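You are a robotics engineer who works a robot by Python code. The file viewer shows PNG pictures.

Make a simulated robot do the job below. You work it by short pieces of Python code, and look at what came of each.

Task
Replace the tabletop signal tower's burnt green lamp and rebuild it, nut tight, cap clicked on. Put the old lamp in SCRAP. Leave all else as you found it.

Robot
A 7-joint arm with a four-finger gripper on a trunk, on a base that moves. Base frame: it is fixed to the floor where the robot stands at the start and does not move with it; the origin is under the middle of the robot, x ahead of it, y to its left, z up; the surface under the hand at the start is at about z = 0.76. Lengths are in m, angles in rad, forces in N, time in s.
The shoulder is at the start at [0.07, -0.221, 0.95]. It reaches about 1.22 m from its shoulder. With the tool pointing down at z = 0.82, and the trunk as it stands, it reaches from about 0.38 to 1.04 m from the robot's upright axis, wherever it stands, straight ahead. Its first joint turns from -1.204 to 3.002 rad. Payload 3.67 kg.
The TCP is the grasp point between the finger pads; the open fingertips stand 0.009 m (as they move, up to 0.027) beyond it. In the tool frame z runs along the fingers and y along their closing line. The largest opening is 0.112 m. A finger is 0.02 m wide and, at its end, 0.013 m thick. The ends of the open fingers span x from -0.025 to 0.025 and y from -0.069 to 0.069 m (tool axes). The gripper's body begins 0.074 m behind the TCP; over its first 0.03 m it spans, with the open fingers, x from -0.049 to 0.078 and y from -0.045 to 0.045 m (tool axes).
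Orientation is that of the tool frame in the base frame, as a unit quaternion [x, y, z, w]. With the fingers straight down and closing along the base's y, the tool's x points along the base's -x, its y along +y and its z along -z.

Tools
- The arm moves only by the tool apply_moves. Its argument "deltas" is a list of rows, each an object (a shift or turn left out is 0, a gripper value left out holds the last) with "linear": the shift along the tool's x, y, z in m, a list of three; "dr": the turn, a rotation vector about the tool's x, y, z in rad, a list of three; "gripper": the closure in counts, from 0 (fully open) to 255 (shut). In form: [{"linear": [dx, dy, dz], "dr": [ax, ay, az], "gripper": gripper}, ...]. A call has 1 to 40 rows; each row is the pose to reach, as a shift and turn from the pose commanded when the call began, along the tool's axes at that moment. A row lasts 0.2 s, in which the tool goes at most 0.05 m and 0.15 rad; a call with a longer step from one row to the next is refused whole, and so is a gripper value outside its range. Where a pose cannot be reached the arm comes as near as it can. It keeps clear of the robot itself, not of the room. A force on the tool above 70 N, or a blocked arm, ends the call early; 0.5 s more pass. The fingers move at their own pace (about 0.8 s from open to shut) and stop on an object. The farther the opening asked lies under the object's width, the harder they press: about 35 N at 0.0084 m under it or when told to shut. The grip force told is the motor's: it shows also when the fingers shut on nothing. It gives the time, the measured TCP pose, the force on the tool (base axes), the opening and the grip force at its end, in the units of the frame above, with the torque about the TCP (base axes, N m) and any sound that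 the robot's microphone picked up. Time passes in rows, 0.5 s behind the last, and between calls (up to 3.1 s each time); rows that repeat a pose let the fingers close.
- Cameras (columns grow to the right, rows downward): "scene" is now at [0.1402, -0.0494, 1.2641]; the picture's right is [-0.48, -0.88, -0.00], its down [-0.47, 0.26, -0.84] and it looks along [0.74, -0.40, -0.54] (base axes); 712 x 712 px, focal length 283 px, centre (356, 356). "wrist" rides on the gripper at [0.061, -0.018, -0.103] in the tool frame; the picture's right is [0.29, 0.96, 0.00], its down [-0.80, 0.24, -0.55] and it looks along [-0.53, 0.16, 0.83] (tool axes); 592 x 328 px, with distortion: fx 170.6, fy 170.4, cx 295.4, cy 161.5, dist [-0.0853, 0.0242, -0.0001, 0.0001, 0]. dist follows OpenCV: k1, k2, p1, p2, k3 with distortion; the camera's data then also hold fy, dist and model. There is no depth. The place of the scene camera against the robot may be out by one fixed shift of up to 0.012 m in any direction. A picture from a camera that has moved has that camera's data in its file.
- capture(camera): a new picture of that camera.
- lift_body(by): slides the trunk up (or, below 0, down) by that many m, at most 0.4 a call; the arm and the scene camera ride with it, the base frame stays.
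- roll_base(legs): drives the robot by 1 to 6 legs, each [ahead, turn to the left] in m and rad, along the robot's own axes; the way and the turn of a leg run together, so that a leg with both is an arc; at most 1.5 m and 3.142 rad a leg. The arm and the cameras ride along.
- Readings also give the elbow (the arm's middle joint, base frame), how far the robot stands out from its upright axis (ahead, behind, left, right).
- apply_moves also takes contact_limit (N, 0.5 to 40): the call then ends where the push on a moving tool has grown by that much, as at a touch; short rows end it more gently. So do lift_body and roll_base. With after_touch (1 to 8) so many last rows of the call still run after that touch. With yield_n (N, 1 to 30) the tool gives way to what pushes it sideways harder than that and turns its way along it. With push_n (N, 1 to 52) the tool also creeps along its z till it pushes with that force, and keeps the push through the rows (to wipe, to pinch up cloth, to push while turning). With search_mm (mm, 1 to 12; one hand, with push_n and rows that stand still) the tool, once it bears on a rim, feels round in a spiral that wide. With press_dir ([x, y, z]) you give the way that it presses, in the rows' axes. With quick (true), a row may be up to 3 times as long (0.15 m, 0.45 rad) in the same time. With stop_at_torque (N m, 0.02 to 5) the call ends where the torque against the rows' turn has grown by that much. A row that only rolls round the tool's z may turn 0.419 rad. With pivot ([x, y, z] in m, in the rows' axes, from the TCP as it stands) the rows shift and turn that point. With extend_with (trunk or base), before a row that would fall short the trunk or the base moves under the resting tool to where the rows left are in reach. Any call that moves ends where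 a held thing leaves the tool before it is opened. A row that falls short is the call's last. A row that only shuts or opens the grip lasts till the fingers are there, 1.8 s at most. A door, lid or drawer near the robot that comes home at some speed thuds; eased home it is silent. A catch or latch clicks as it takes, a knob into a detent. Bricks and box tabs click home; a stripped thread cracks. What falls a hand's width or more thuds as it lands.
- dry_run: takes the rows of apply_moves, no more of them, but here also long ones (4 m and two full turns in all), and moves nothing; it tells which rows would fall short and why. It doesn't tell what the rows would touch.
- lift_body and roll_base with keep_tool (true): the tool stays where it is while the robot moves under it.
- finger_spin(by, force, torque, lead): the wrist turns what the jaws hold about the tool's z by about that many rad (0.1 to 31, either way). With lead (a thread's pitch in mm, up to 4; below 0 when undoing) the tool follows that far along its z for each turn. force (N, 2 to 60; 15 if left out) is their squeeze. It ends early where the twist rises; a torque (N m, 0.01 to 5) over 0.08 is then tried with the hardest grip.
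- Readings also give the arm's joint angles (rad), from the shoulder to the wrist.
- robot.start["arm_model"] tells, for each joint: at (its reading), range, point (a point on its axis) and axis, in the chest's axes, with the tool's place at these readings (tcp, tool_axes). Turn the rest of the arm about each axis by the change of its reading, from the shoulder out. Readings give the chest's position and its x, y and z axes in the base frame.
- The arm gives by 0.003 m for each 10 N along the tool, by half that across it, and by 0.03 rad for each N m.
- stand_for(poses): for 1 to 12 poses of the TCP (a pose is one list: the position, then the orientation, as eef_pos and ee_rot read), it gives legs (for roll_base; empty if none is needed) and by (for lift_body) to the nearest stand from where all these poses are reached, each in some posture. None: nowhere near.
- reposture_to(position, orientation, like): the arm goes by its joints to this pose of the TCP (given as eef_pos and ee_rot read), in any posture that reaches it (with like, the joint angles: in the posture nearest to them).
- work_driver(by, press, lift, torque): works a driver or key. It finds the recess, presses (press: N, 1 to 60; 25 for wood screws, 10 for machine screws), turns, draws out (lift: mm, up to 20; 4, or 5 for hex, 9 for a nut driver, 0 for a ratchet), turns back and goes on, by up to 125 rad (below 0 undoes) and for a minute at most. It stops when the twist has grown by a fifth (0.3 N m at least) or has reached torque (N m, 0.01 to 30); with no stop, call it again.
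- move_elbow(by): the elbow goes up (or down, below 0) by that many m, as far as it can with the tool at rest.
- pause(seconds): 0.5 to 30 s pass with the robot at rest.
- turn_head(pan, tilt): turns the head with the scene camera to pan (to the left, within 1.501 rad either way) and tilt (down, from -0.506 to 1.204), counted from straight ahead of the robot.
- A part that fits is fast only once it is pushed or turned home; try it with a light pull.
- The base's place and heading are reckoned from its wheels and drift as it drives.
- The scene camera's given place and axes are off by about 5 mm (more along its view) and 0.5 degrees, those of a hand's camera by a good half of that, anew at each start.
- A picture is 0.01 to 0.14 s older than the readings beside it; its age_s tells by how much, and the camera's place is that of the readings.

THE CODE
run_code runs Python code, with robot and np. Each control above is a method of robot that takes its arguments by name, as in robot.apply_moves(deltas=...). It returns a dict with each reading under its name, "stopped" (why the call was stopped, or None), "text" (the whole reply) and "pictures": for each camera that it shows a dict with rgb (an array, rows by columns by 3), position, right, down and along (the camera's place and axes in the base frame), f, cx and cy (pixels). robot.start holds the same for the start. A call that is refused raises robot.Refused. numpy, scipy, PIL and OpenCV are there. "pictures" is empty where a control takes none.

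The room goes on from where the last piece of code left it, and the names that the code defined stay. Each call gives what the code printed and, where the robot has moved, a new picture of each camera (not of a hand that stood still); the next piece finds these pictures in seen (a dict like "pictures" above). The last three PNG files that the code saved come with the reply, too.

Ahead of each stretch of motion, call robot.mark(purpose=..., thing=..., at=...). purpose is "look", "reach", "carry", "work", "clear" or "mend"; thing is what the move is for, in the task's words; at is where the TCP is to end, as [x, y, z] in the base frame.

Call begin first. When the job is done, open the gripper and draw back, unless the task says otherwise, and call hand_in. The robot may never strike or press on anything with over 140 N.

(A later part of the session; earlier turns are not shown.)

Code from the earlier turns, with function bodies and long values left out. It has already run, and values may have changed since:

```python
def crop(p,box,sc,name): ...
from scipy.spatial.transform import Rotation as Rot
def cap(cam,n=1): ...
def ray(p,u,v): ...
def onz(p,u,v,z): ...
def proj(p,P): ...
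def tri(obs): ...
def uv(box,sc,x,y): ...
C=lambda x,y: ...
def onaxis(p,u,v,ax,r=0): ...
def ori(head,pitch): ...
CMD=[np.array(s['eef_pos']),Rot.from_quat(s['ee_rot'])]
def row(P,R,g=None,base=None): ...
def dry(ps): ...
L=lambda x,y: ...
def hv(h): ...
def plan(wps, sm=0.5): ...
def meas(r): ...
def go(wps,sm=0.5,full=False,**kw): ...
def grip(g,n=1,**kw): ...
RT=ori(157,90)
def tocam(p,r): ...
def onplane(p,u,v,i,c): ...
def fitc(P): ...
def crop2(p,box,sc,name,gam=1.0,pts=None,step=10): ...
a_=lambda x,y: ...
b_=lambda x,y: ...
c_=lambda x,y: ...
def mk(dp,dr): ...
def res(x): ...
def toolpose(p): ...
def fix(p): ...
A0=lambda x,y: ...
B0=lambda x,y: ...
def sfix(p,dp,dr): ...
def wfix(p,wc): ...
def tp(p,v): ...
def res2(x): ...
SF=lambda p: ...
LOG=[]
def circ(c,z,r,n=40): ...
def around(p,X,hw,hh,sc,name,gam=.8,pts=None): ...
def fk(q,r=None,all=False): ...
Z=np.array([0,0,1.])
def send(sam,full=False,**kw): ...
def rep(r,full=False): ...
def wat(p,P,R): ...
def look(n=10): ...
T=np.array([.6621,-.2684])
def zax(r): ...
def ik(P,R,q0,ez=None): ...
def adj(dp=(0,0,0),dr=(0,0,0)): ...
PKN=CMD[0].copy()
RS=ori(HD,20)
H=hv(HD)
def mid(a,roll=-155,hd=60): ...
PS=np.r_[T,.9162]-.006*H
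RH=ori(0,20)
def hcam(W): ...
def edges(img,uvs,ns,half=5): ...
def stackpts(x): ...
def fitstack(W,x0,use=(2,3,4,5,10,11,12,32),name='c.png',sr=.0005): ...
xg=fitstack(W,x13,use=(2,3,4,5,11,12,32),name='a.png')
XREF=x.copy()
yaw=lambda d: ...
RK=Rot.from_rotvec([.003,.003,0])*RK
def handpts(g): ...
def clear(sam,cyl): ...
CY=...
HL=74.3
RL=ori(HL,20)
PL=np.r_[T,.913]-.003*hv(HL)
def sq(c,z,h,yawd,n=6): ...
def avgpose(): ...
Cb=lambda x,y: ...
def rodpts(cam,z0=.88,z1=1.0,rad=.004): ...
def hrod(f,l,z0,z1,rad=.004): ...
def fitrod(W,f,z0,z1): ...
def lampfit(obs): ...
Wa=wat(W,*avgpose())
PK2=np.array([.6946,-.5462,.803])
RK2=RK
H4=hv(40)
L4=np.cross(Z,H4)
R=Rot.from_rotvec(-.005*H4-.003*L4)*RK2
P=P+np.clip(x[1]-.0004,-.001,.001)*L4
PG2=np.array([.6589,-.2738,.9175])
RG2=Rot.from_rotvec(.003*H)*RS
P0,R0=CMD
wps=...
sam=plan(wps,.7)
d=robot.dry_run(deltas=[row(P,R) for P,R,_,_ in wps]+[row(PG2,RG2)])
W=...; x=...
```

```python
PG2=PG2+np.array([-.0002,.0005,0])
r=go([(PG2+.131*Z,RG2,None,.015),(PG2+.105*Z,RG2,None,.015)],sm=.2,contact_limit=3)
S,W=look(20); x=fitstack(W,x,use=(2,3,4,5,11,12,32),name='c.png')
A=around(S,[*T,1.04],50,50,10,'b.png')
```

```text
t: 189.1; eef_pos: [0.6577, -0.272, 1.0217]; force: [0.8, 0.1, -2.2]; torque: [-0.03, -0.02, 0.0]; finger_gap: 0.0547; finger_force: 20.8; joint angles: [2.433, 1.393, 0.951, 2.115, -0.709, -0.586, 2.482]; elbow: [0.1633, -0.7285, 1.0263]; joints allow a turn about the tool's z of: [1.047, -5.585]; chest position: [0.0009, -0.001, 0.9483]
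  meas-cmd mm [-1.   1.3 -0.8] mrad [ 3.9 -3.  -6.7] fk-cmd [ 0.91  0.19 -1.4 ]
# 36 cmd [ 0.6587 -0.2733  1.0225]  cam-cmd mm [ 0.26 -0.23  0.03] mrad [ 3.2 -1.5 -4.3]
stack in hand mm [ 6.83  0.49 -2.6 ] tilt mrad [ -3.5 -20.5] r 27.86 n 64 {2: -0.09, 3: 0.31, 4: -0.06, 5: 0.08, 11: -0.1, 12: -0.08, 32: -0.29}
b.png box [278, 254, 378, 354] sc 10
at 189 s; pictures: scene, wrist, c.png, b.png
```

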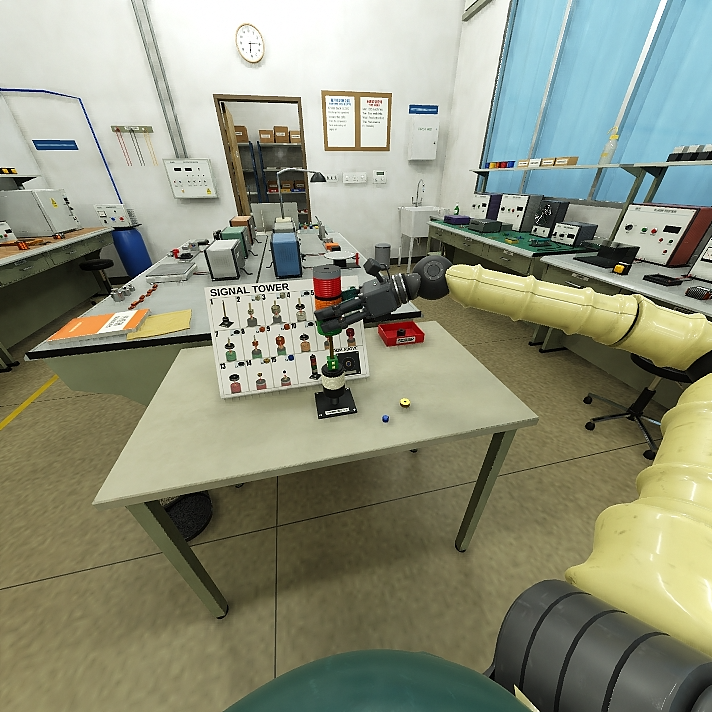

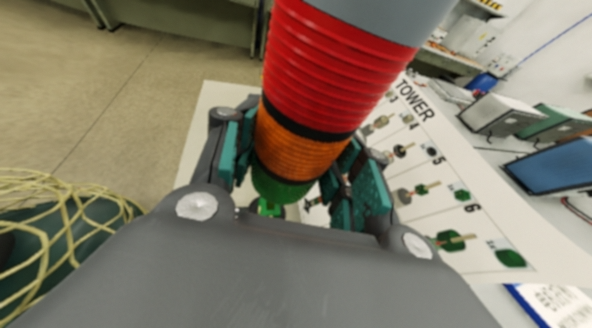

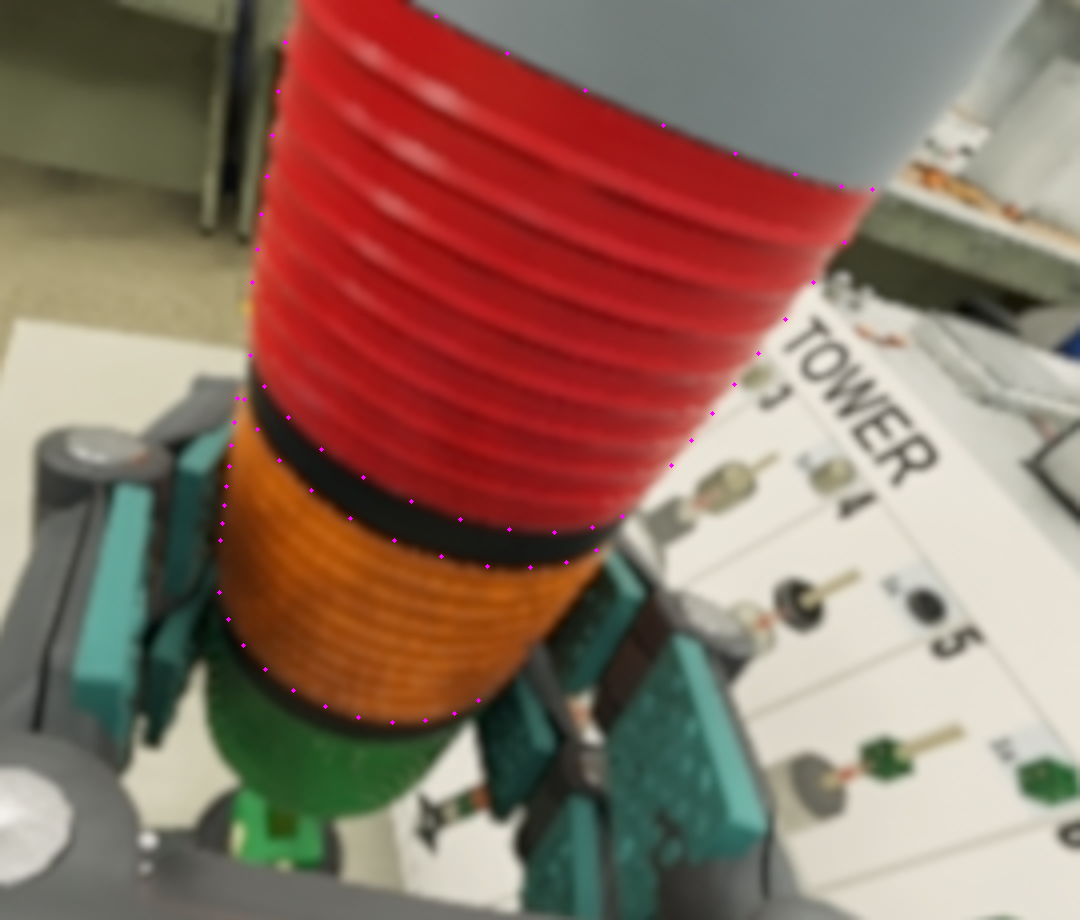

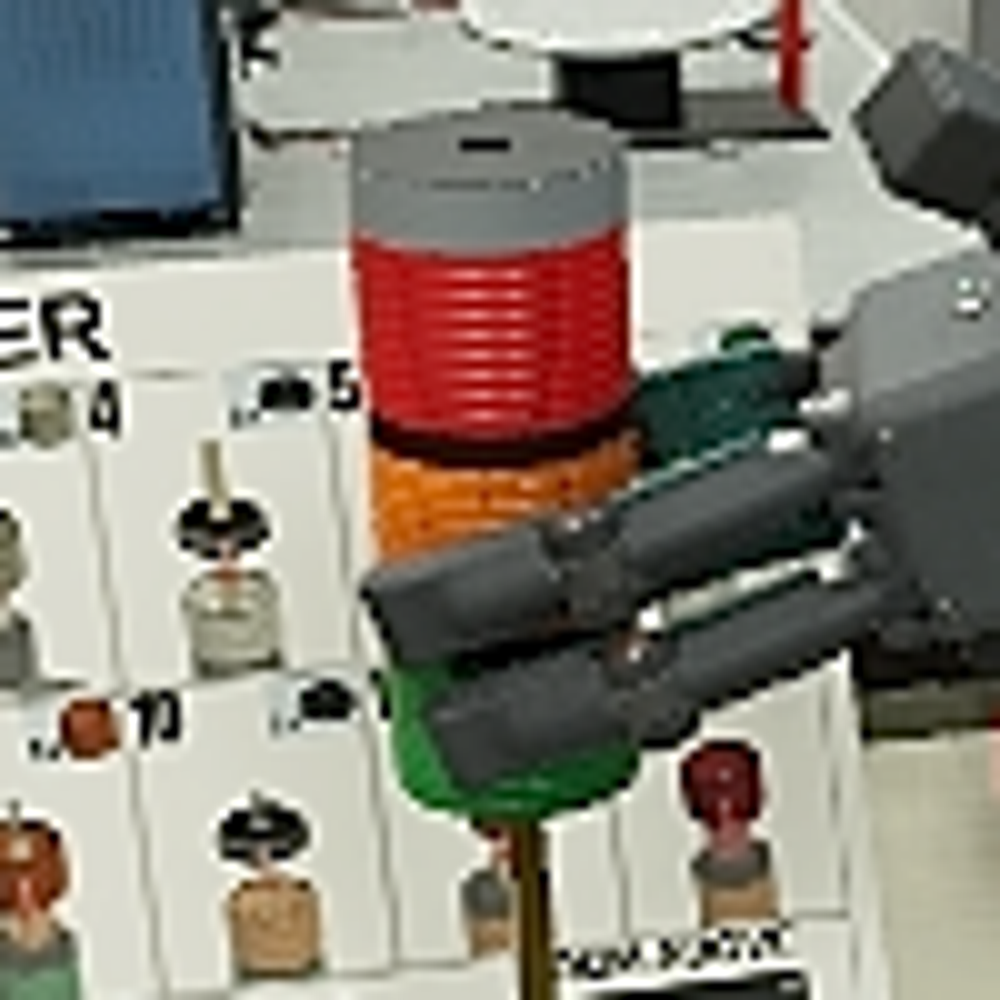

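```python
r=go([(PG2+.061*Z,RG2,None,.018)],sm=.2,contact_limit=4)
S,W=look(20); x=fitstack(W,x,use=(2,3,4,5,11,12,32),name='c.png')
A=around(S,[*T,1.0],50,50,10,'b.png')
```

```text
t: 192.3; eef_pos: [0.6601, -0.2723, 0.9779]; force: [0.6, -0.4, -1.6]; torque: [-0.01, 0.01, 0.0]; finger_gap: 0.0547; finger_force: 20.2; joint angles: [2.386, 1.41, 0.915, 2.136, -0.703, -0.536, 2.407]; elbow: [0.1627, -0.7303, 1.0153]; joints allow a turn about the tool's z of: [1.396, -5.585]; chest position: [0.0011, -0.0009, 0.9483]
  meas-cmd mm [ 1.4  1.  -0.6] mrad [ 3.9 -3.  -6.7] fk-cmd [ 2.35 -0.17 -1.19]
# 37 cmd [ 0.6587 -0.2733  0.9785]  cam-cmd mm [ 0.34  0.26 -0.35] mrad [ 2.  -1.1 -4.5]
stack in hand mm [ 6.81  0.49 -2.66] tilt mrad [ -3.3 -19.1] r 27.85 n 64 {2: -0.08, 3: 0.38, 4: -0.21, 5: 0.09, 11: -0.11, 12: -0.04, 32: -0.26}
b.png box [279, 271, 379, 371] sc 10
at 192 s; pictures: scene, wrist, c.png, b.png
```

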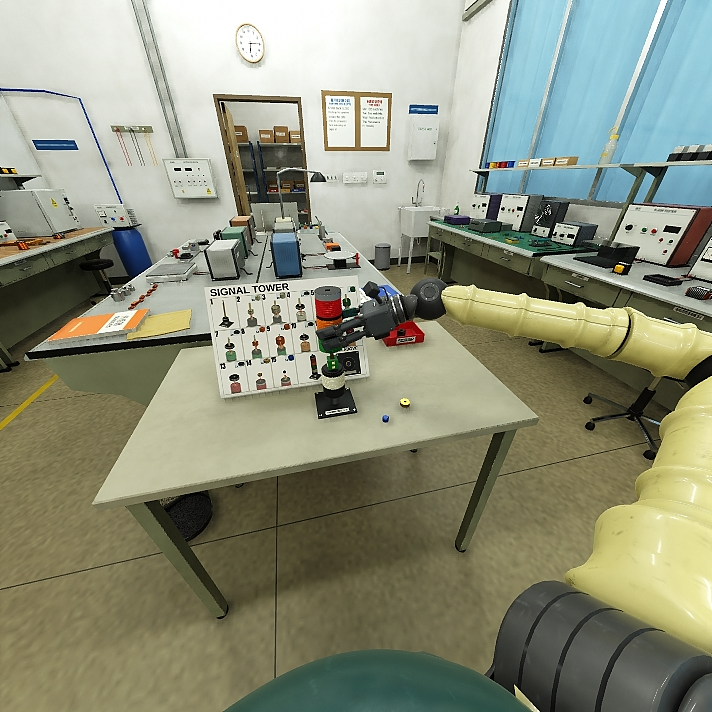

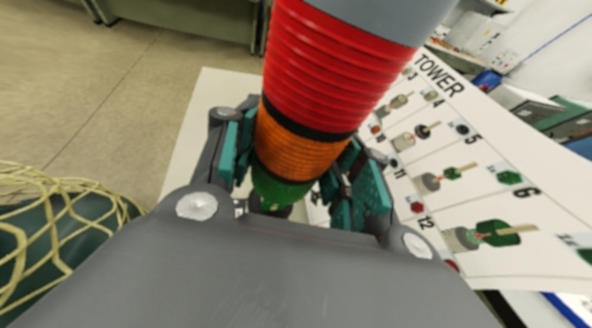

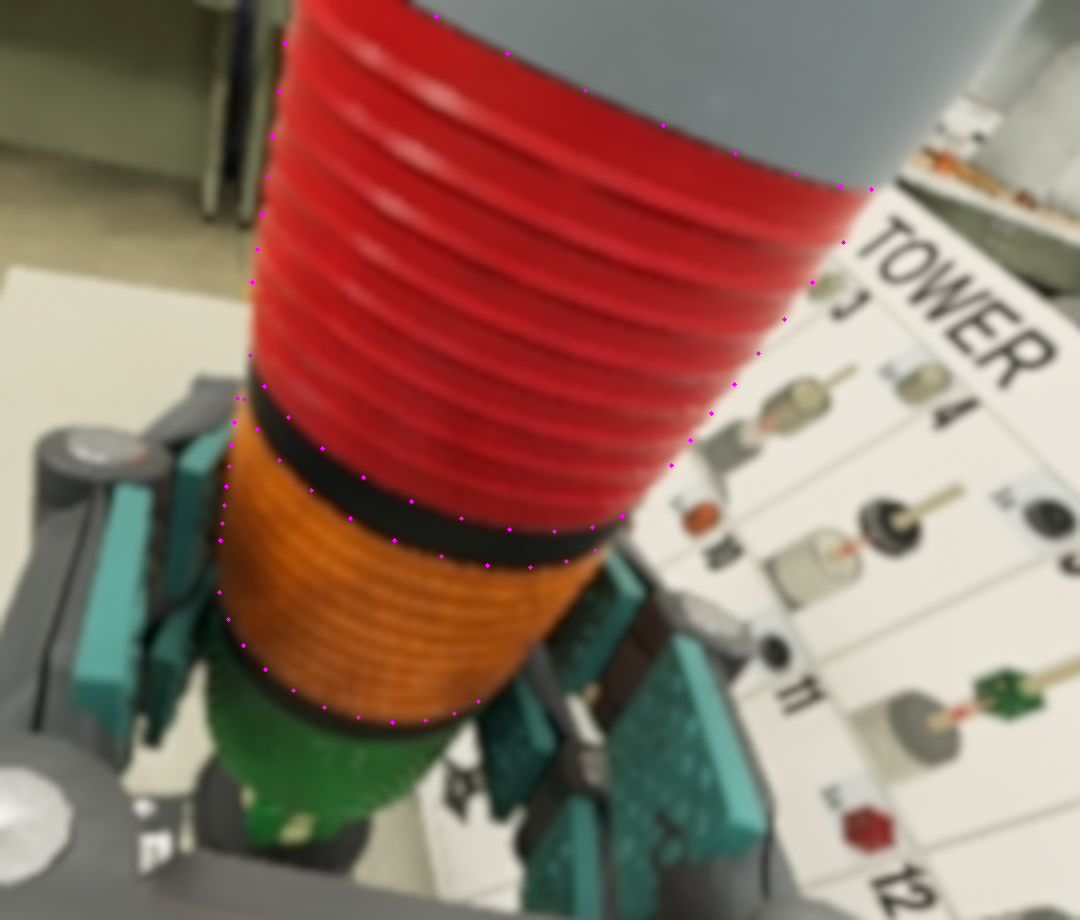

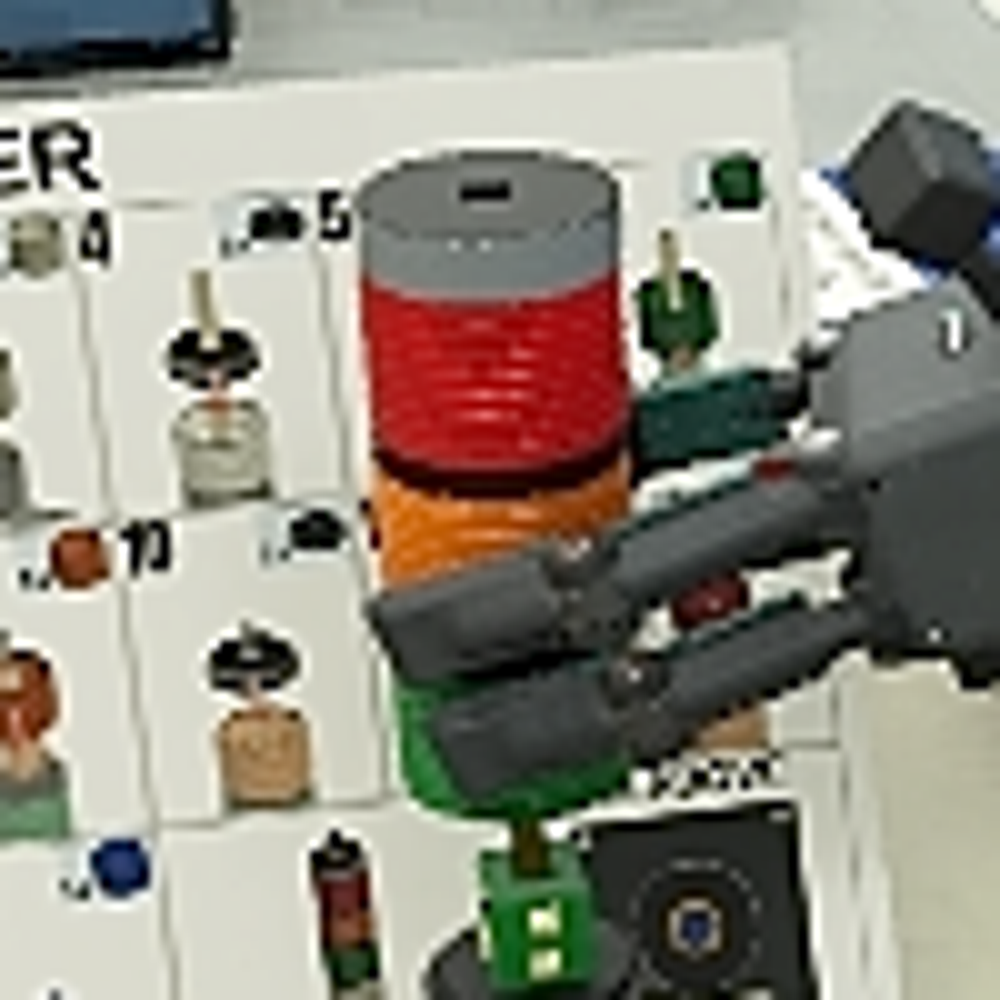

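```python
PG2=PG2+np.array([-.0003,-.0001,0])
r=go([(PG2+.008*Z,RG2,None,.02),(PG2-.004*Z,RG2,None,.008)],sm=.2,contact_limit=5)
S,W=look(20); x=fitstack(W,x,use=(2,3,4,5,11,12,32),name='c.png')
A=around(S,[*T,.92],60,60,9,'b.png')
```

```text
t: 197.3; eef_pos: [0.6587, -0.2737, 0.917]; force: [-0.1, -0.2, -1.8]; torque: [0.0, -0.03, 0.03]; finger_gap: 0.0547; finger_force: 20.2; joint angles: [2.314, 1.426, 0.867, 2.159, -0.679, -0.468, 2.286]; elbow: [0.1621, -0.7338, 1.0038]; joints allow a turn about the tool's z of: [2.443, -5.411]; chest position: [0.0009, -0.001, 0.9483]; stopped in row 22: the force on the tool changed by as much as was asked; the commanded pose now lies on the row's line, as far along as the tool got
  meas-cmd mm [ 0.3 -0.3  0. ] mrad [ 3.  -1.6 -6.1] fk-cmd [ 0.72  0.38 -0.97]
STOP: stopped in row 22: the force on the tool changed by as much as was asked; the commanded pose now lies on the row's line, as far along as the tool got cmd [ 0.6584 -0.2734  0.917 ]
# 38 cmd [ 0.6584 -0.2734  0.917 ]  cam-cmd mm [ 1.26 -0.18 -0.16] mrad [ 1.3 -1.6 -7.6]
stack in hand mm [ 6.57  0.42 -2.67] tilt mrad [ -2.5 -14.1] r 27.81 n 63 {2: -0.17, 3: 0.56, 4: -0.09, 5: 0.12, 11: -0.26, 12: 0.18, 32: -0.09}
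b.png box [271, 292, 391, 412] sc 9
at 197 s; pictures: scene, wrist, c.png, b.png
```

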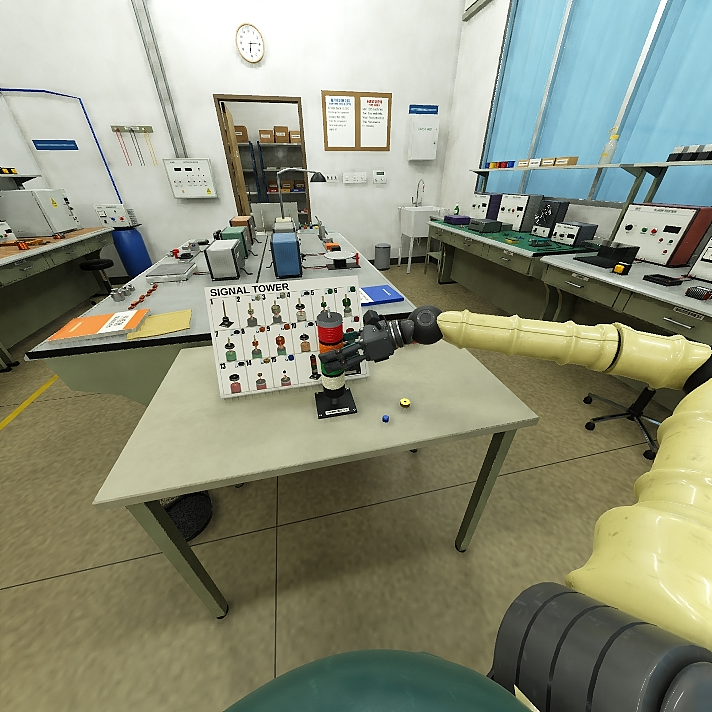

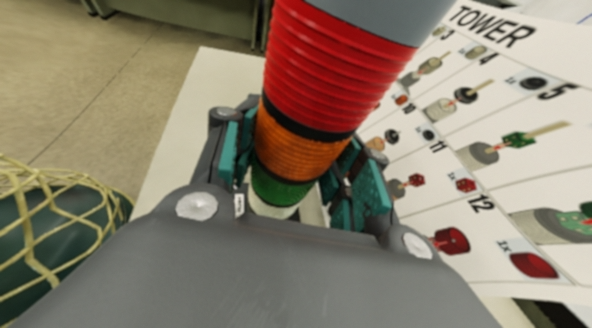

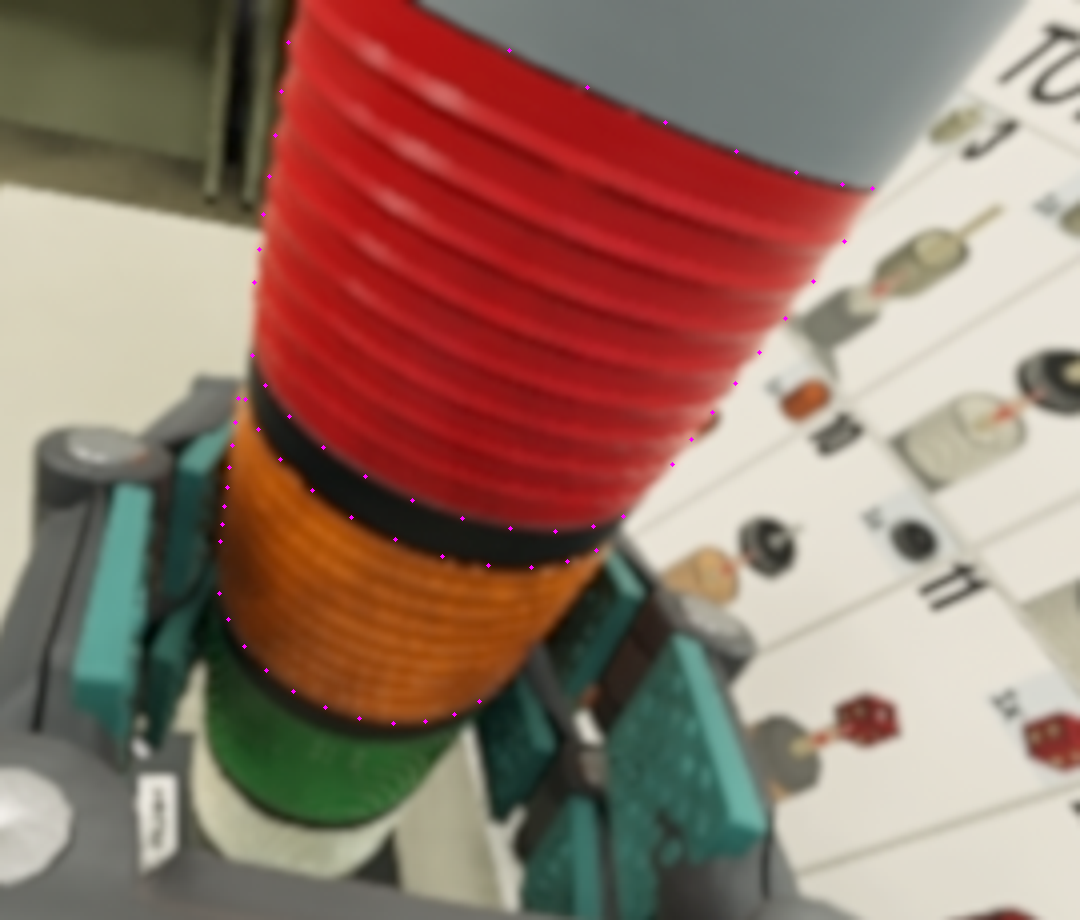

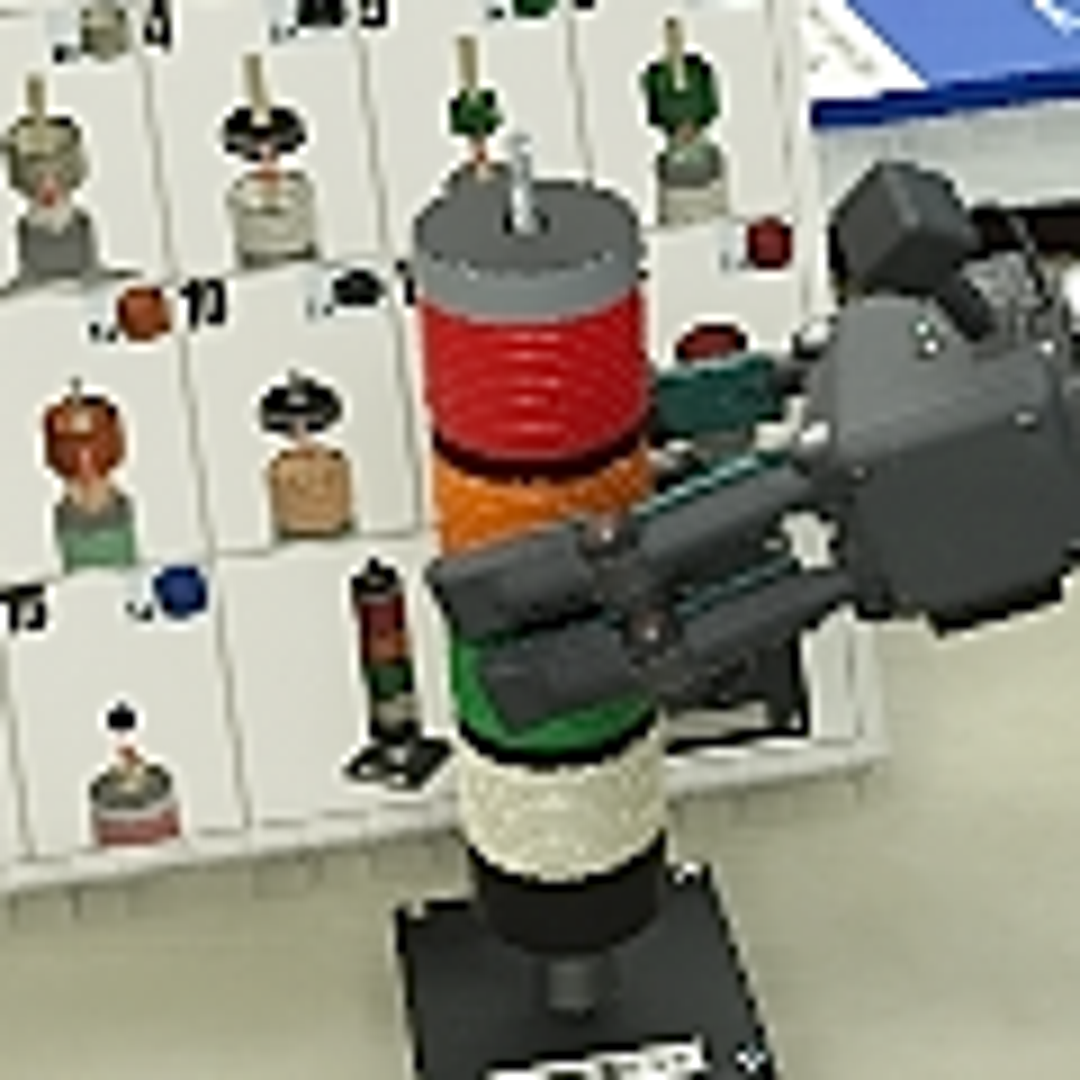

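```python
robot.mark(purpose='clear',thing='green lens with the tiers above it',at=(PG2-.08*H).tolist())
r=send([(CMD[0],CMD[1],g) for g in (125,80)])
KN2=PKN[:2]
wps=[(CMD[0]-.06*H,CMD[1],80,.1),(PS-.13*H,mid(.85,-97),100,.18),([.568,-.42,.90],mid(.45,-97),140,.2),([*KN2,.85],mid(.05,-97),155,.2),([*KN2,.815],RT,158,.08)]
sam=plan(wps); c=clear(sam,dict(tower=(T,.028,1.035)))
d=robot.dry_run(deltas=[row(P,R) for P,R,_,_ in wps]+[row([*KN2,.79],RT)]); print(d['text'])
if 'every row' in d['text']:
    robot.mark(purpose='reach',thing='nut',at=[*KN2,.79])
    r=send(sam)
    S,W=look(20); Wa=wat(W,*avgpose())
    A=around(S,[*T,.92],60,60,9,'a.png'); B=around(Wa,[*KN2,.77],35,35,14,'b.png',pts=[circ(KN2,.772,.013)])
```

```text
t: 198.0; eef_pos: [0.6572, -0.2728, 0.9165]; force: [0.3, -0.2, -0.1]; mean force: [-0.12, -0.15, -0.33]; torque: [0.01, 0.0, 0.01]; finger_gap: 0.0771; finger_force: 0.1; joint angles: [2.314, 1.428, 0.866, 2.161, -0.677, -0.468, 2.286]; elbow: [0.1613, -0.7323, 1.0022]; joints allow a turn about the tool's z of: [2.443, -5.411]; chest position: [0.0009, -0.0009, 0.9483]
  meas-cmd mm [-1.2  0.6 -0.5] mrad [ 3.  -1.6 -6.1] fk-cmd [-0.41  0.69 -1.51]
tower [ 10  10  10  18  32  52  67  75  77  80  84  89  95  99 102 106 110 116
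 116 115 112 110 109]
every row is in reach
t: 203.0; eef_pos: [0.5645, -0.4254, 0.8145]; force: [-0.1, -0.6, 0.3]; torque: [0.01, 0.01, 0.03]; finger_gap: 0.0431; finger_force: 0.1; joint angles: [2.374, 1.349, 0.873, 2.152, -1.391, -1.559, 1.152]; elbow: [0.1845, -0.7215, 1.0383]; joints allow a turn about the tool's z of: [1.745, -4.014]; chest position: [0.0009, -0.001, 0.9483]
  meas-cmd mm [ 1.  -0.  -0.5] mrad [-0.4 -2.  -7.5] fk-cmd [ 1.43  0.26 -0.97]
# 39 cmd [ 0.5635 -0.4254  0.815 ]  cam-cmd mm [-0.09  0.1  -0.69] mrad [ 1.  -3.4 -7.8]
a.png box [271, 292, 391, 412] sc 9
b.png box [259, 92, 329, 162] sc 14
at 203 s; pictures: scene, wrist, a.png, b.png
```

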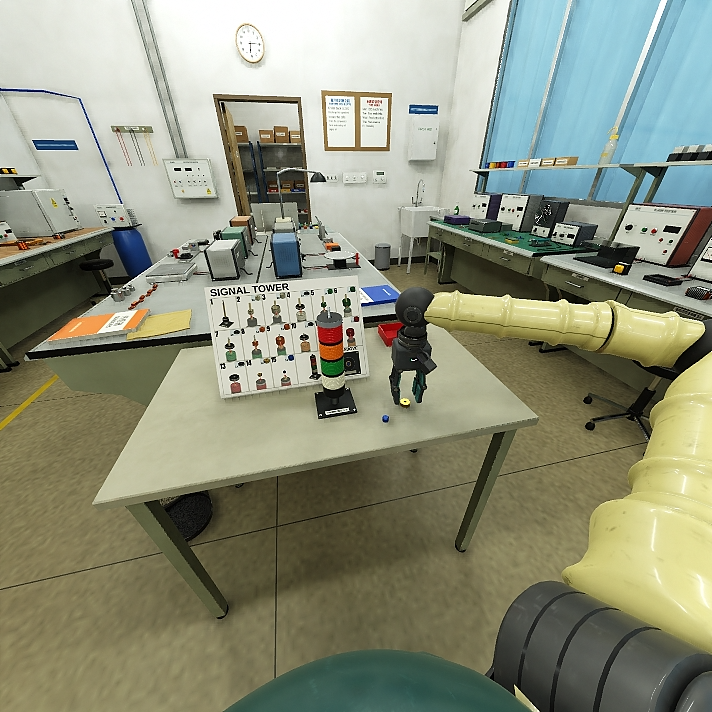

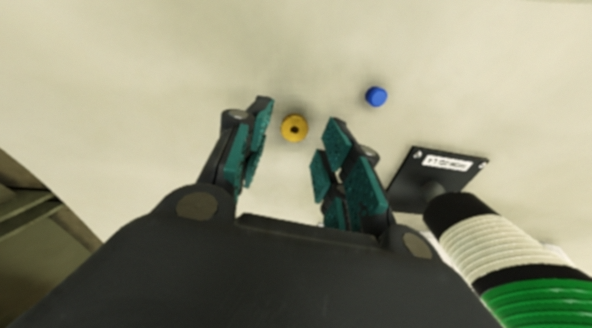

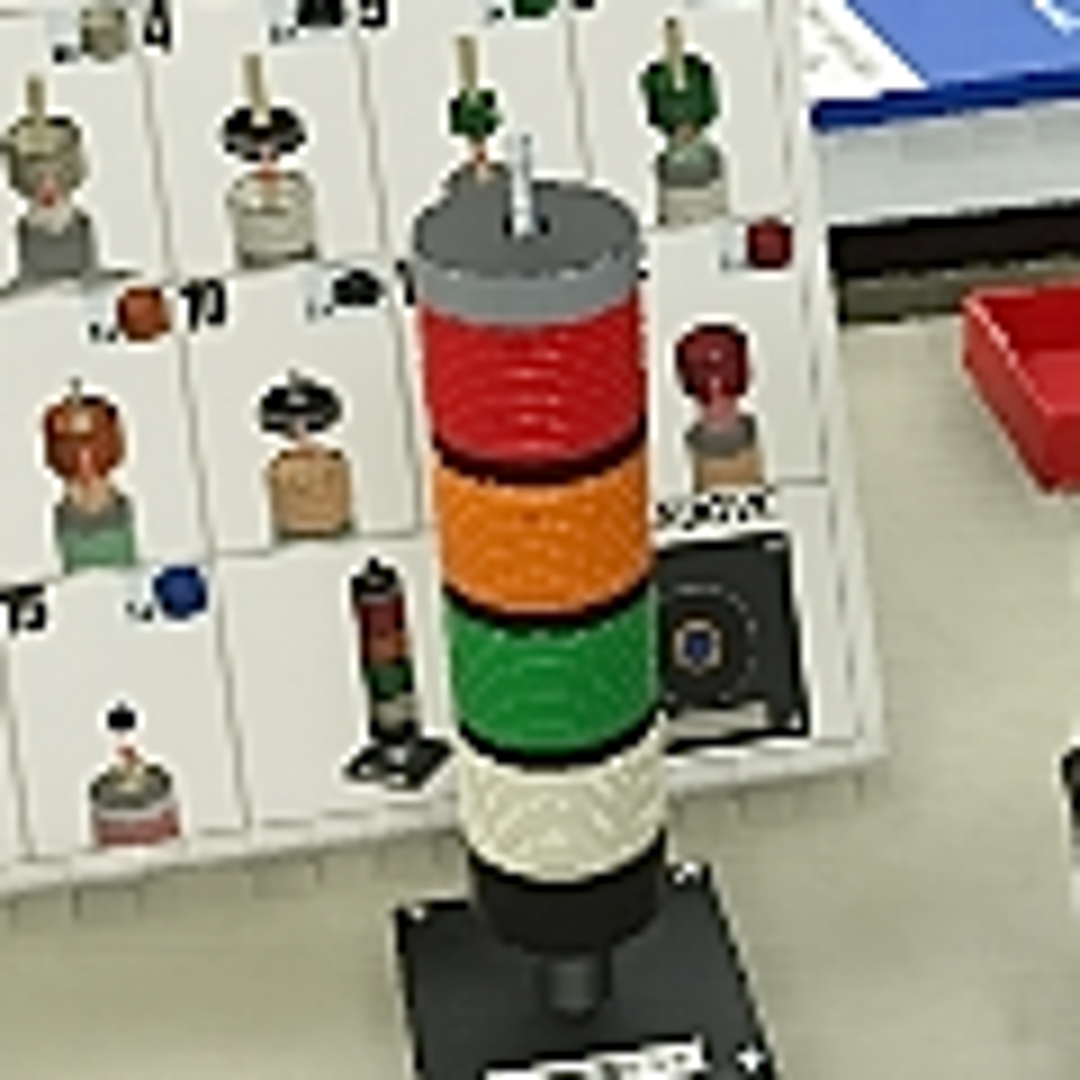

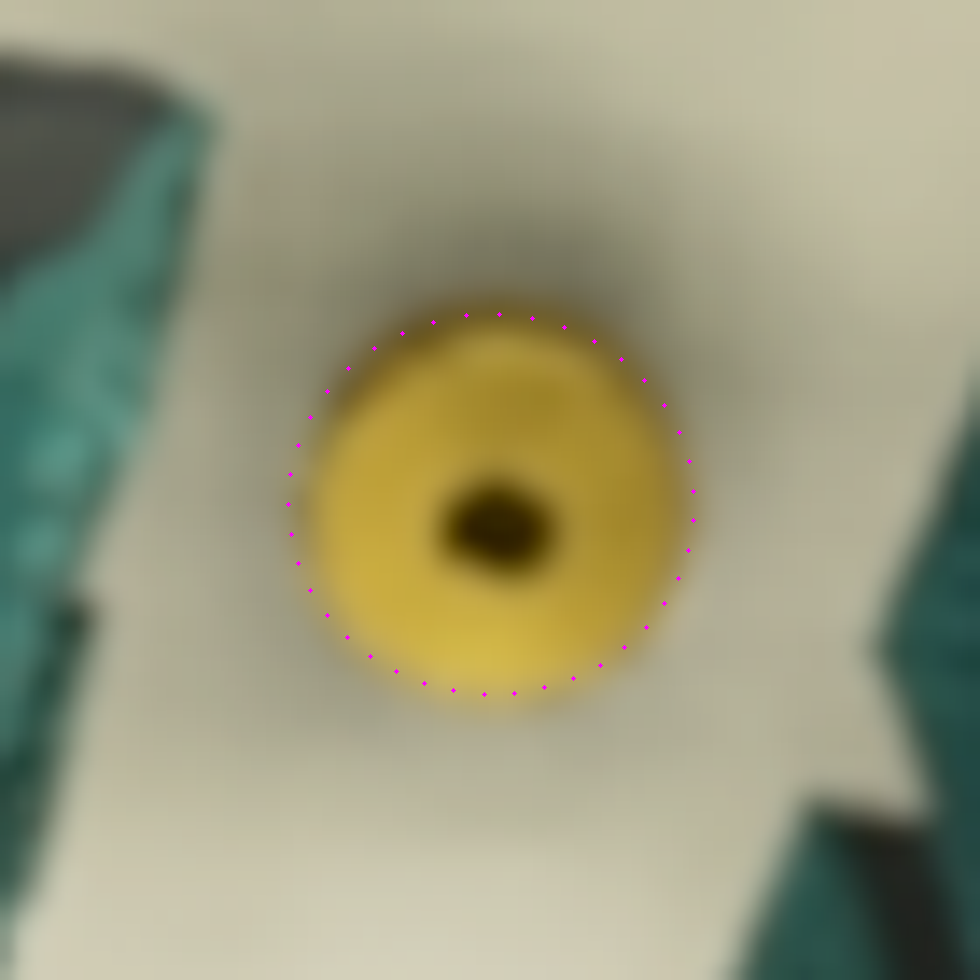

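```python
c=onz(Wa,*B(498,526),.7725); print('nut',c,'cap',onz(Wa,377,98,.774))
adj((.3,0,-.5),(.5,-2.3,-7))
KN2=c[:2]
r=go([([*KN2,.797],RT,165,.06),([*KN2,.7897],RT,175,.03)],sm=.3)
r=send([(CMD[0],RT,g) for g in (195,210,220,220)])
S,W=look(20); Wc=wat(W,np.zeros(3),RT)
B=around(Wc,[0,0,-.017],35,35,14,'a.png',pts=[circ([0,0],-.0172,.013),circ([0,0],-.0172,.003,8)])
if .02<r['finger_gap']<.028:
    RW=ori(247,90)
    wps=[([*KN2,.82],RT,None,.1),([*KN2,1.04],ori(212,90),None,.2),([.60,-.37,1.09],ori(228,90),None,.2),([*T,1.088],RW,None,.15),([*T,1.072],RW,None,.04)]
    d=robot.dry_run(deltas=[row(P,R) for P,R,_,_ in wps]); print(d['text'])
    if 'every row' in d['text']:
        robot.mark(purpose='carry',thing='nut',at=[*T,1.045])
        r=go(wps)
        S,W=look(20); Wa=wat(W,*avgpose())
        A=around(S,[*T,1.03],25,25,18,'b.png',.6); B=around(Wa,[*T,1.03],50,50,10,'c.png',pts=[circ(T,1.010,.027),circ(T,1.036,.002,8)])
```

```text
nut [ 0.5643 -0.425   0.7725] cap [ 0.5437 -0.3543  0.774 ]
t: 204.4; eef_pos: [0.5632, -0.4255, 0.7905]; force: [-0.1, 0.8, -0.2]; torque: [-0.01, 0.03, 0.0]; finger_gap: 0.0355; finger_force: 0.1; joint angles: [2.33, 1.356, 0.869, 2.161, -1.424, -1.527, 1.148]; elbow: [0.1893, -0.723, 1.0274]; joints allow a turn about the tool's z of: [1.745, -4.014]; chest position: [0.0009, -0.001, 0.9483]
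  meas-cmd mm [-1.09 -0.46  0.8 ] mrad [2.4 1.6 0.8] fk-cmd [-0.29  0.37 -0.86]
t: 205.5; eef_pos: [0.5646, -0.4253, 0.7896]; force: [0.4, -1.1, -0.4]; mean force: [-0.08, 0.18, -0.13]; torque: [-0.01, -0.04, 0.01]; finger_gap: 0.0228; finger_force: 25.4; joint angles: [2.33, 1.358, 0.869, 2.159, -1.422, -1.527, 1.145]; elbow: [0.1843, -0.7216, 1.0287]; joints allow a turn about the tool's z of: [1.745, -4.014]; chest position: [0.0009, -0.0009, 0.9483]
  meas-cmd mm [ 0.31 -0.26 -0.1 ] mrad [ 3.9 -0.8  0.8] fk-cmd [-0.23 -0.43 -0.95]
# 40 cmd [ 0.5643 -0.425   0.7897]  cam-cmd mm [-0.37 -0.47  0.89] mrad [ 4.5 -2.   0.7]
a.png box [258, 106, 328, 176] sc 14
every row is in reach
t: 209.7; eef_pos: [0.6615, -0.2677, 1.0727]; force: [-0.4, 0.3, -1.1]; torque: [-0.01, -0.02, -0.01]; finger_gap: 0.0228; finger_force: 25.9; joint angles: [2.368, 0.883, 1.21, 1.785, -1.037, -1.738, -0.314]; elbow: [0.3271, -0.6031, 1.1969]; joints allow a turn about the tool's z of: [4.538, -2.793]; chest position: [0.0009, -0.0009, 0.9489]
  meas-cmd mm [-0.6  0.7  0.7] mrad [ 0.  -0.  -1.7] fk-cmd [-0.88  1.19  0.16]
# 41 cmd [ 0.6621 -0.2684  1.072 ]  cam-cmd mm [-0.8  -0.78 -0.27] mrad [0.8 3.4 2.5]
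b.png box [303, 283, 353, 333] sc 18
c.png box [243, 79, 343, 179] sc 10
at 210 s; pictures: scene, wrist, a.png, b.png, c.png
```

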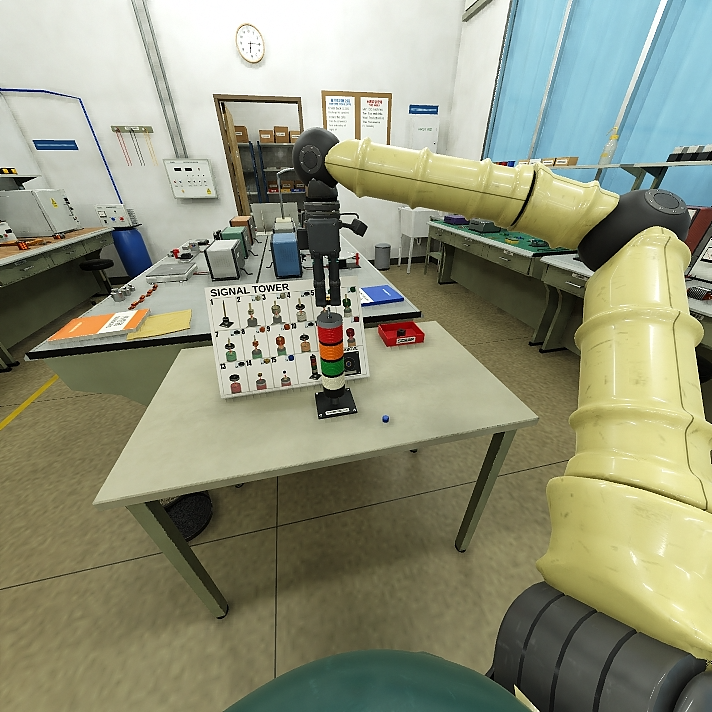

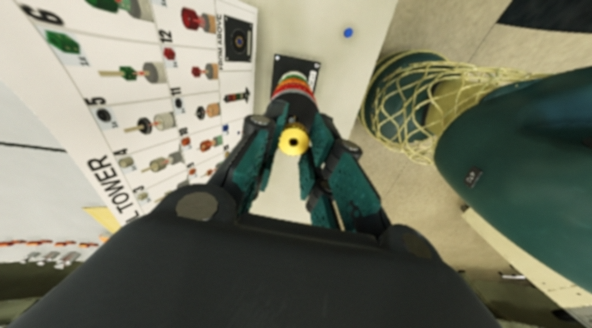

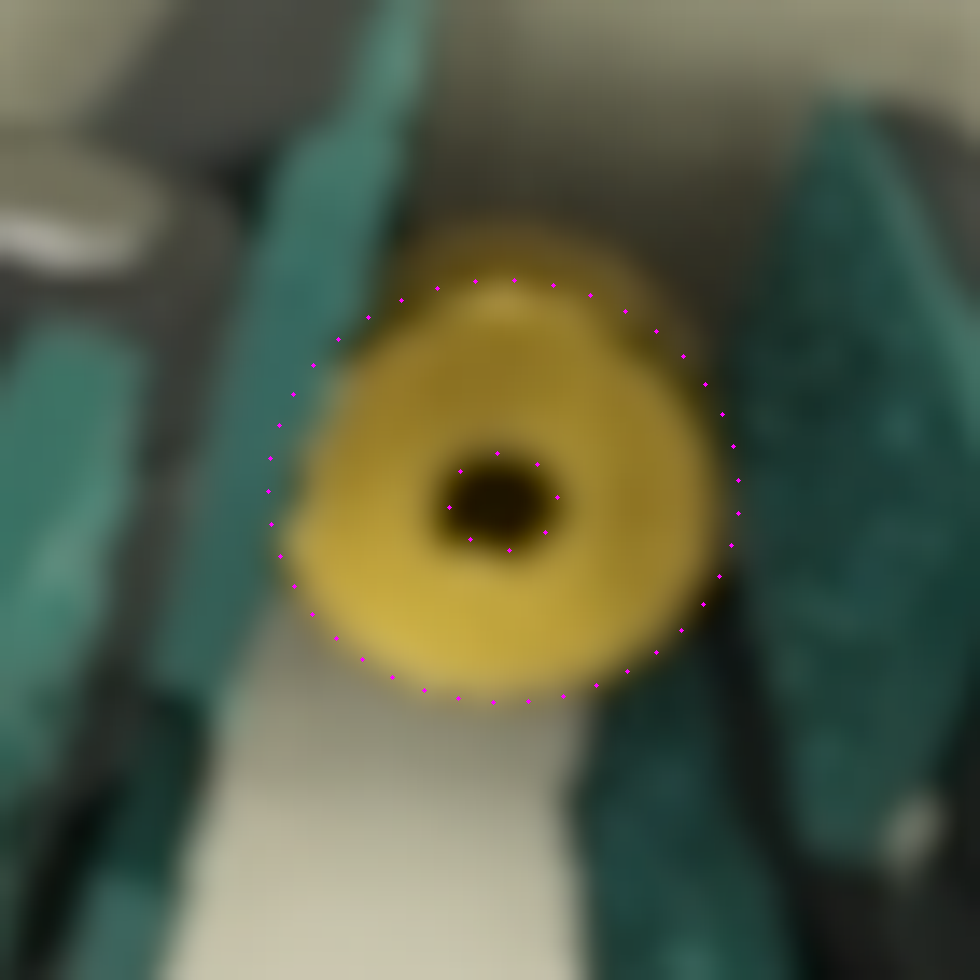

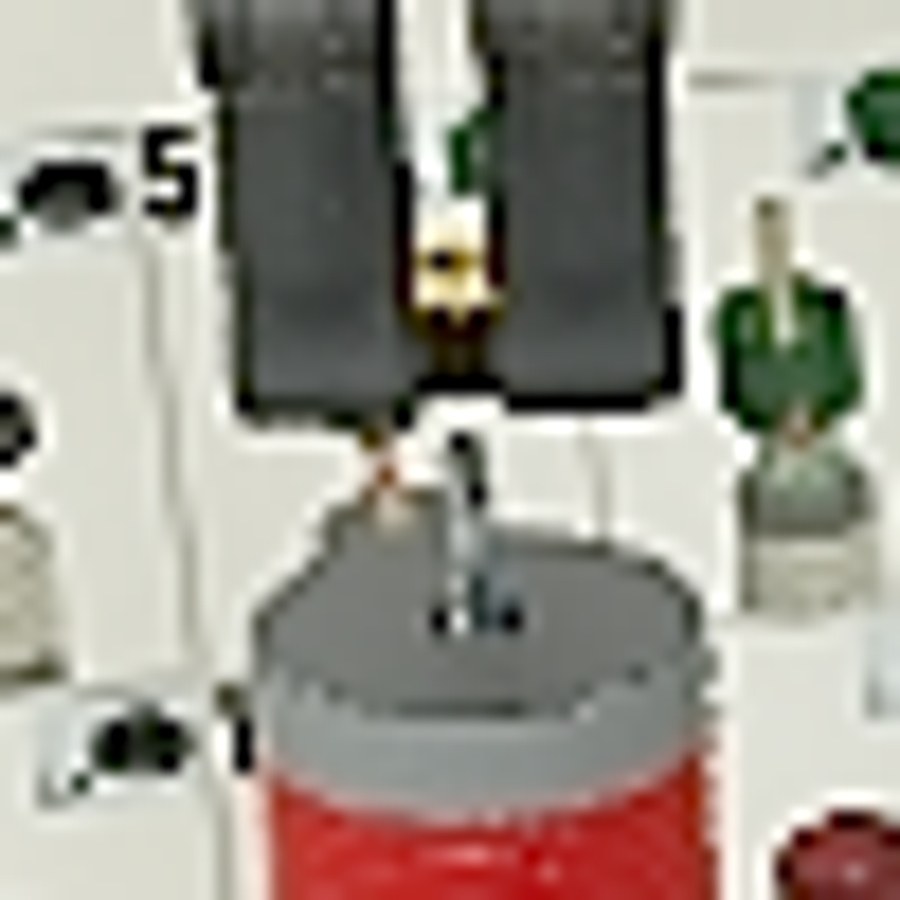

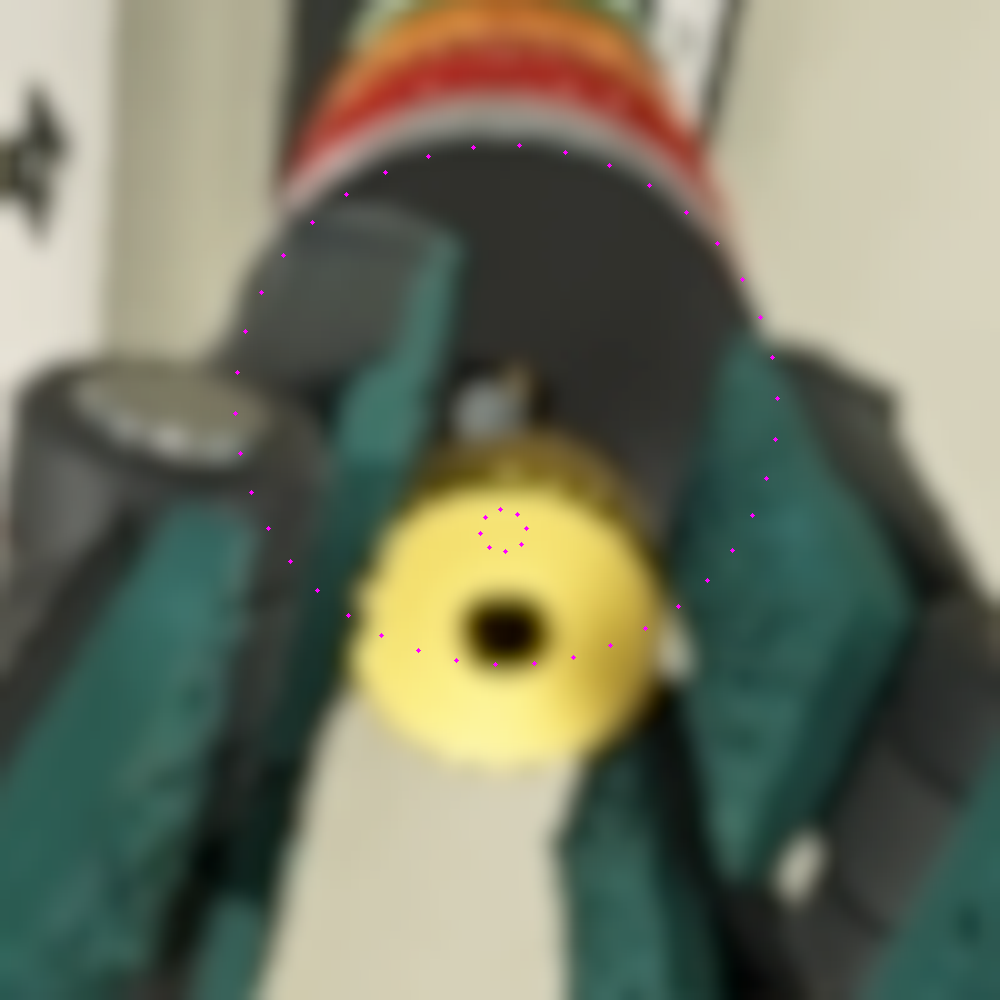

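```python
TN=T+np.array([.0009,-.0004])
r=go([([*TN,1.069],RW,None,.012),([*TN,1.040],RW,None,.015)],sm=.2,contact_limit=4)
S,W=look(20); Wa=wat(W,*avgpose())
A=around(S,[*T,1.03],25,25,18,'b.png',.6); B=around(Wa,[*T,1.03],50,50,10,'c.png',pts=[circ(T,1.010,.027),circ(T,1.036,.002,8)])
```

```text
t: 212.5; eef_pos: [0.6614, -0.2677, 1.0454]; force: [-2.4, -1.7, 0.5]; torque: [-0.05, 0.03, -0.01]; finger_gap: 0.0228; finger_force: 25.7; joint angles: [2.346, 0.897, 1.197, 1.815, -1.061, -1.707, -0.305]; elbow: [0.3276, -0.6048, 1.1855]; joints allow a turn about the tool's z of: [4.538, -2.793]; chest position: [-0.001, -0.0009, 0.9504]; stopped in row 12: the force on the tool changed by as much as was asked; the commanded pose now lies on the row's line, as far along as the tool got
  meas-cmd mm [-1.6  1.1  0. ] mrad [ 0.  -0.  -1.7] fk-cmd [-2.02  0.24  2.39]
STOP: stopped in row 12: the force on the tool changed by as much as was asked; the commanded pose now lies on the row's line, as far along as the tool got cmd [ 0.663  -0.2688  1.0454]
# 42 cmd [ 0.663  -0.2688  1.0454]  cam-cmd mm [-0.91 -0.46  0.41] mrad [0.2 1.  0.3]
b.png box [303, 283, 353, 333] sc 18
c.png box [243, 92, 343, 192] sc 10
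at 213 s; pictures: scene, wrist, b.png, c.png
```

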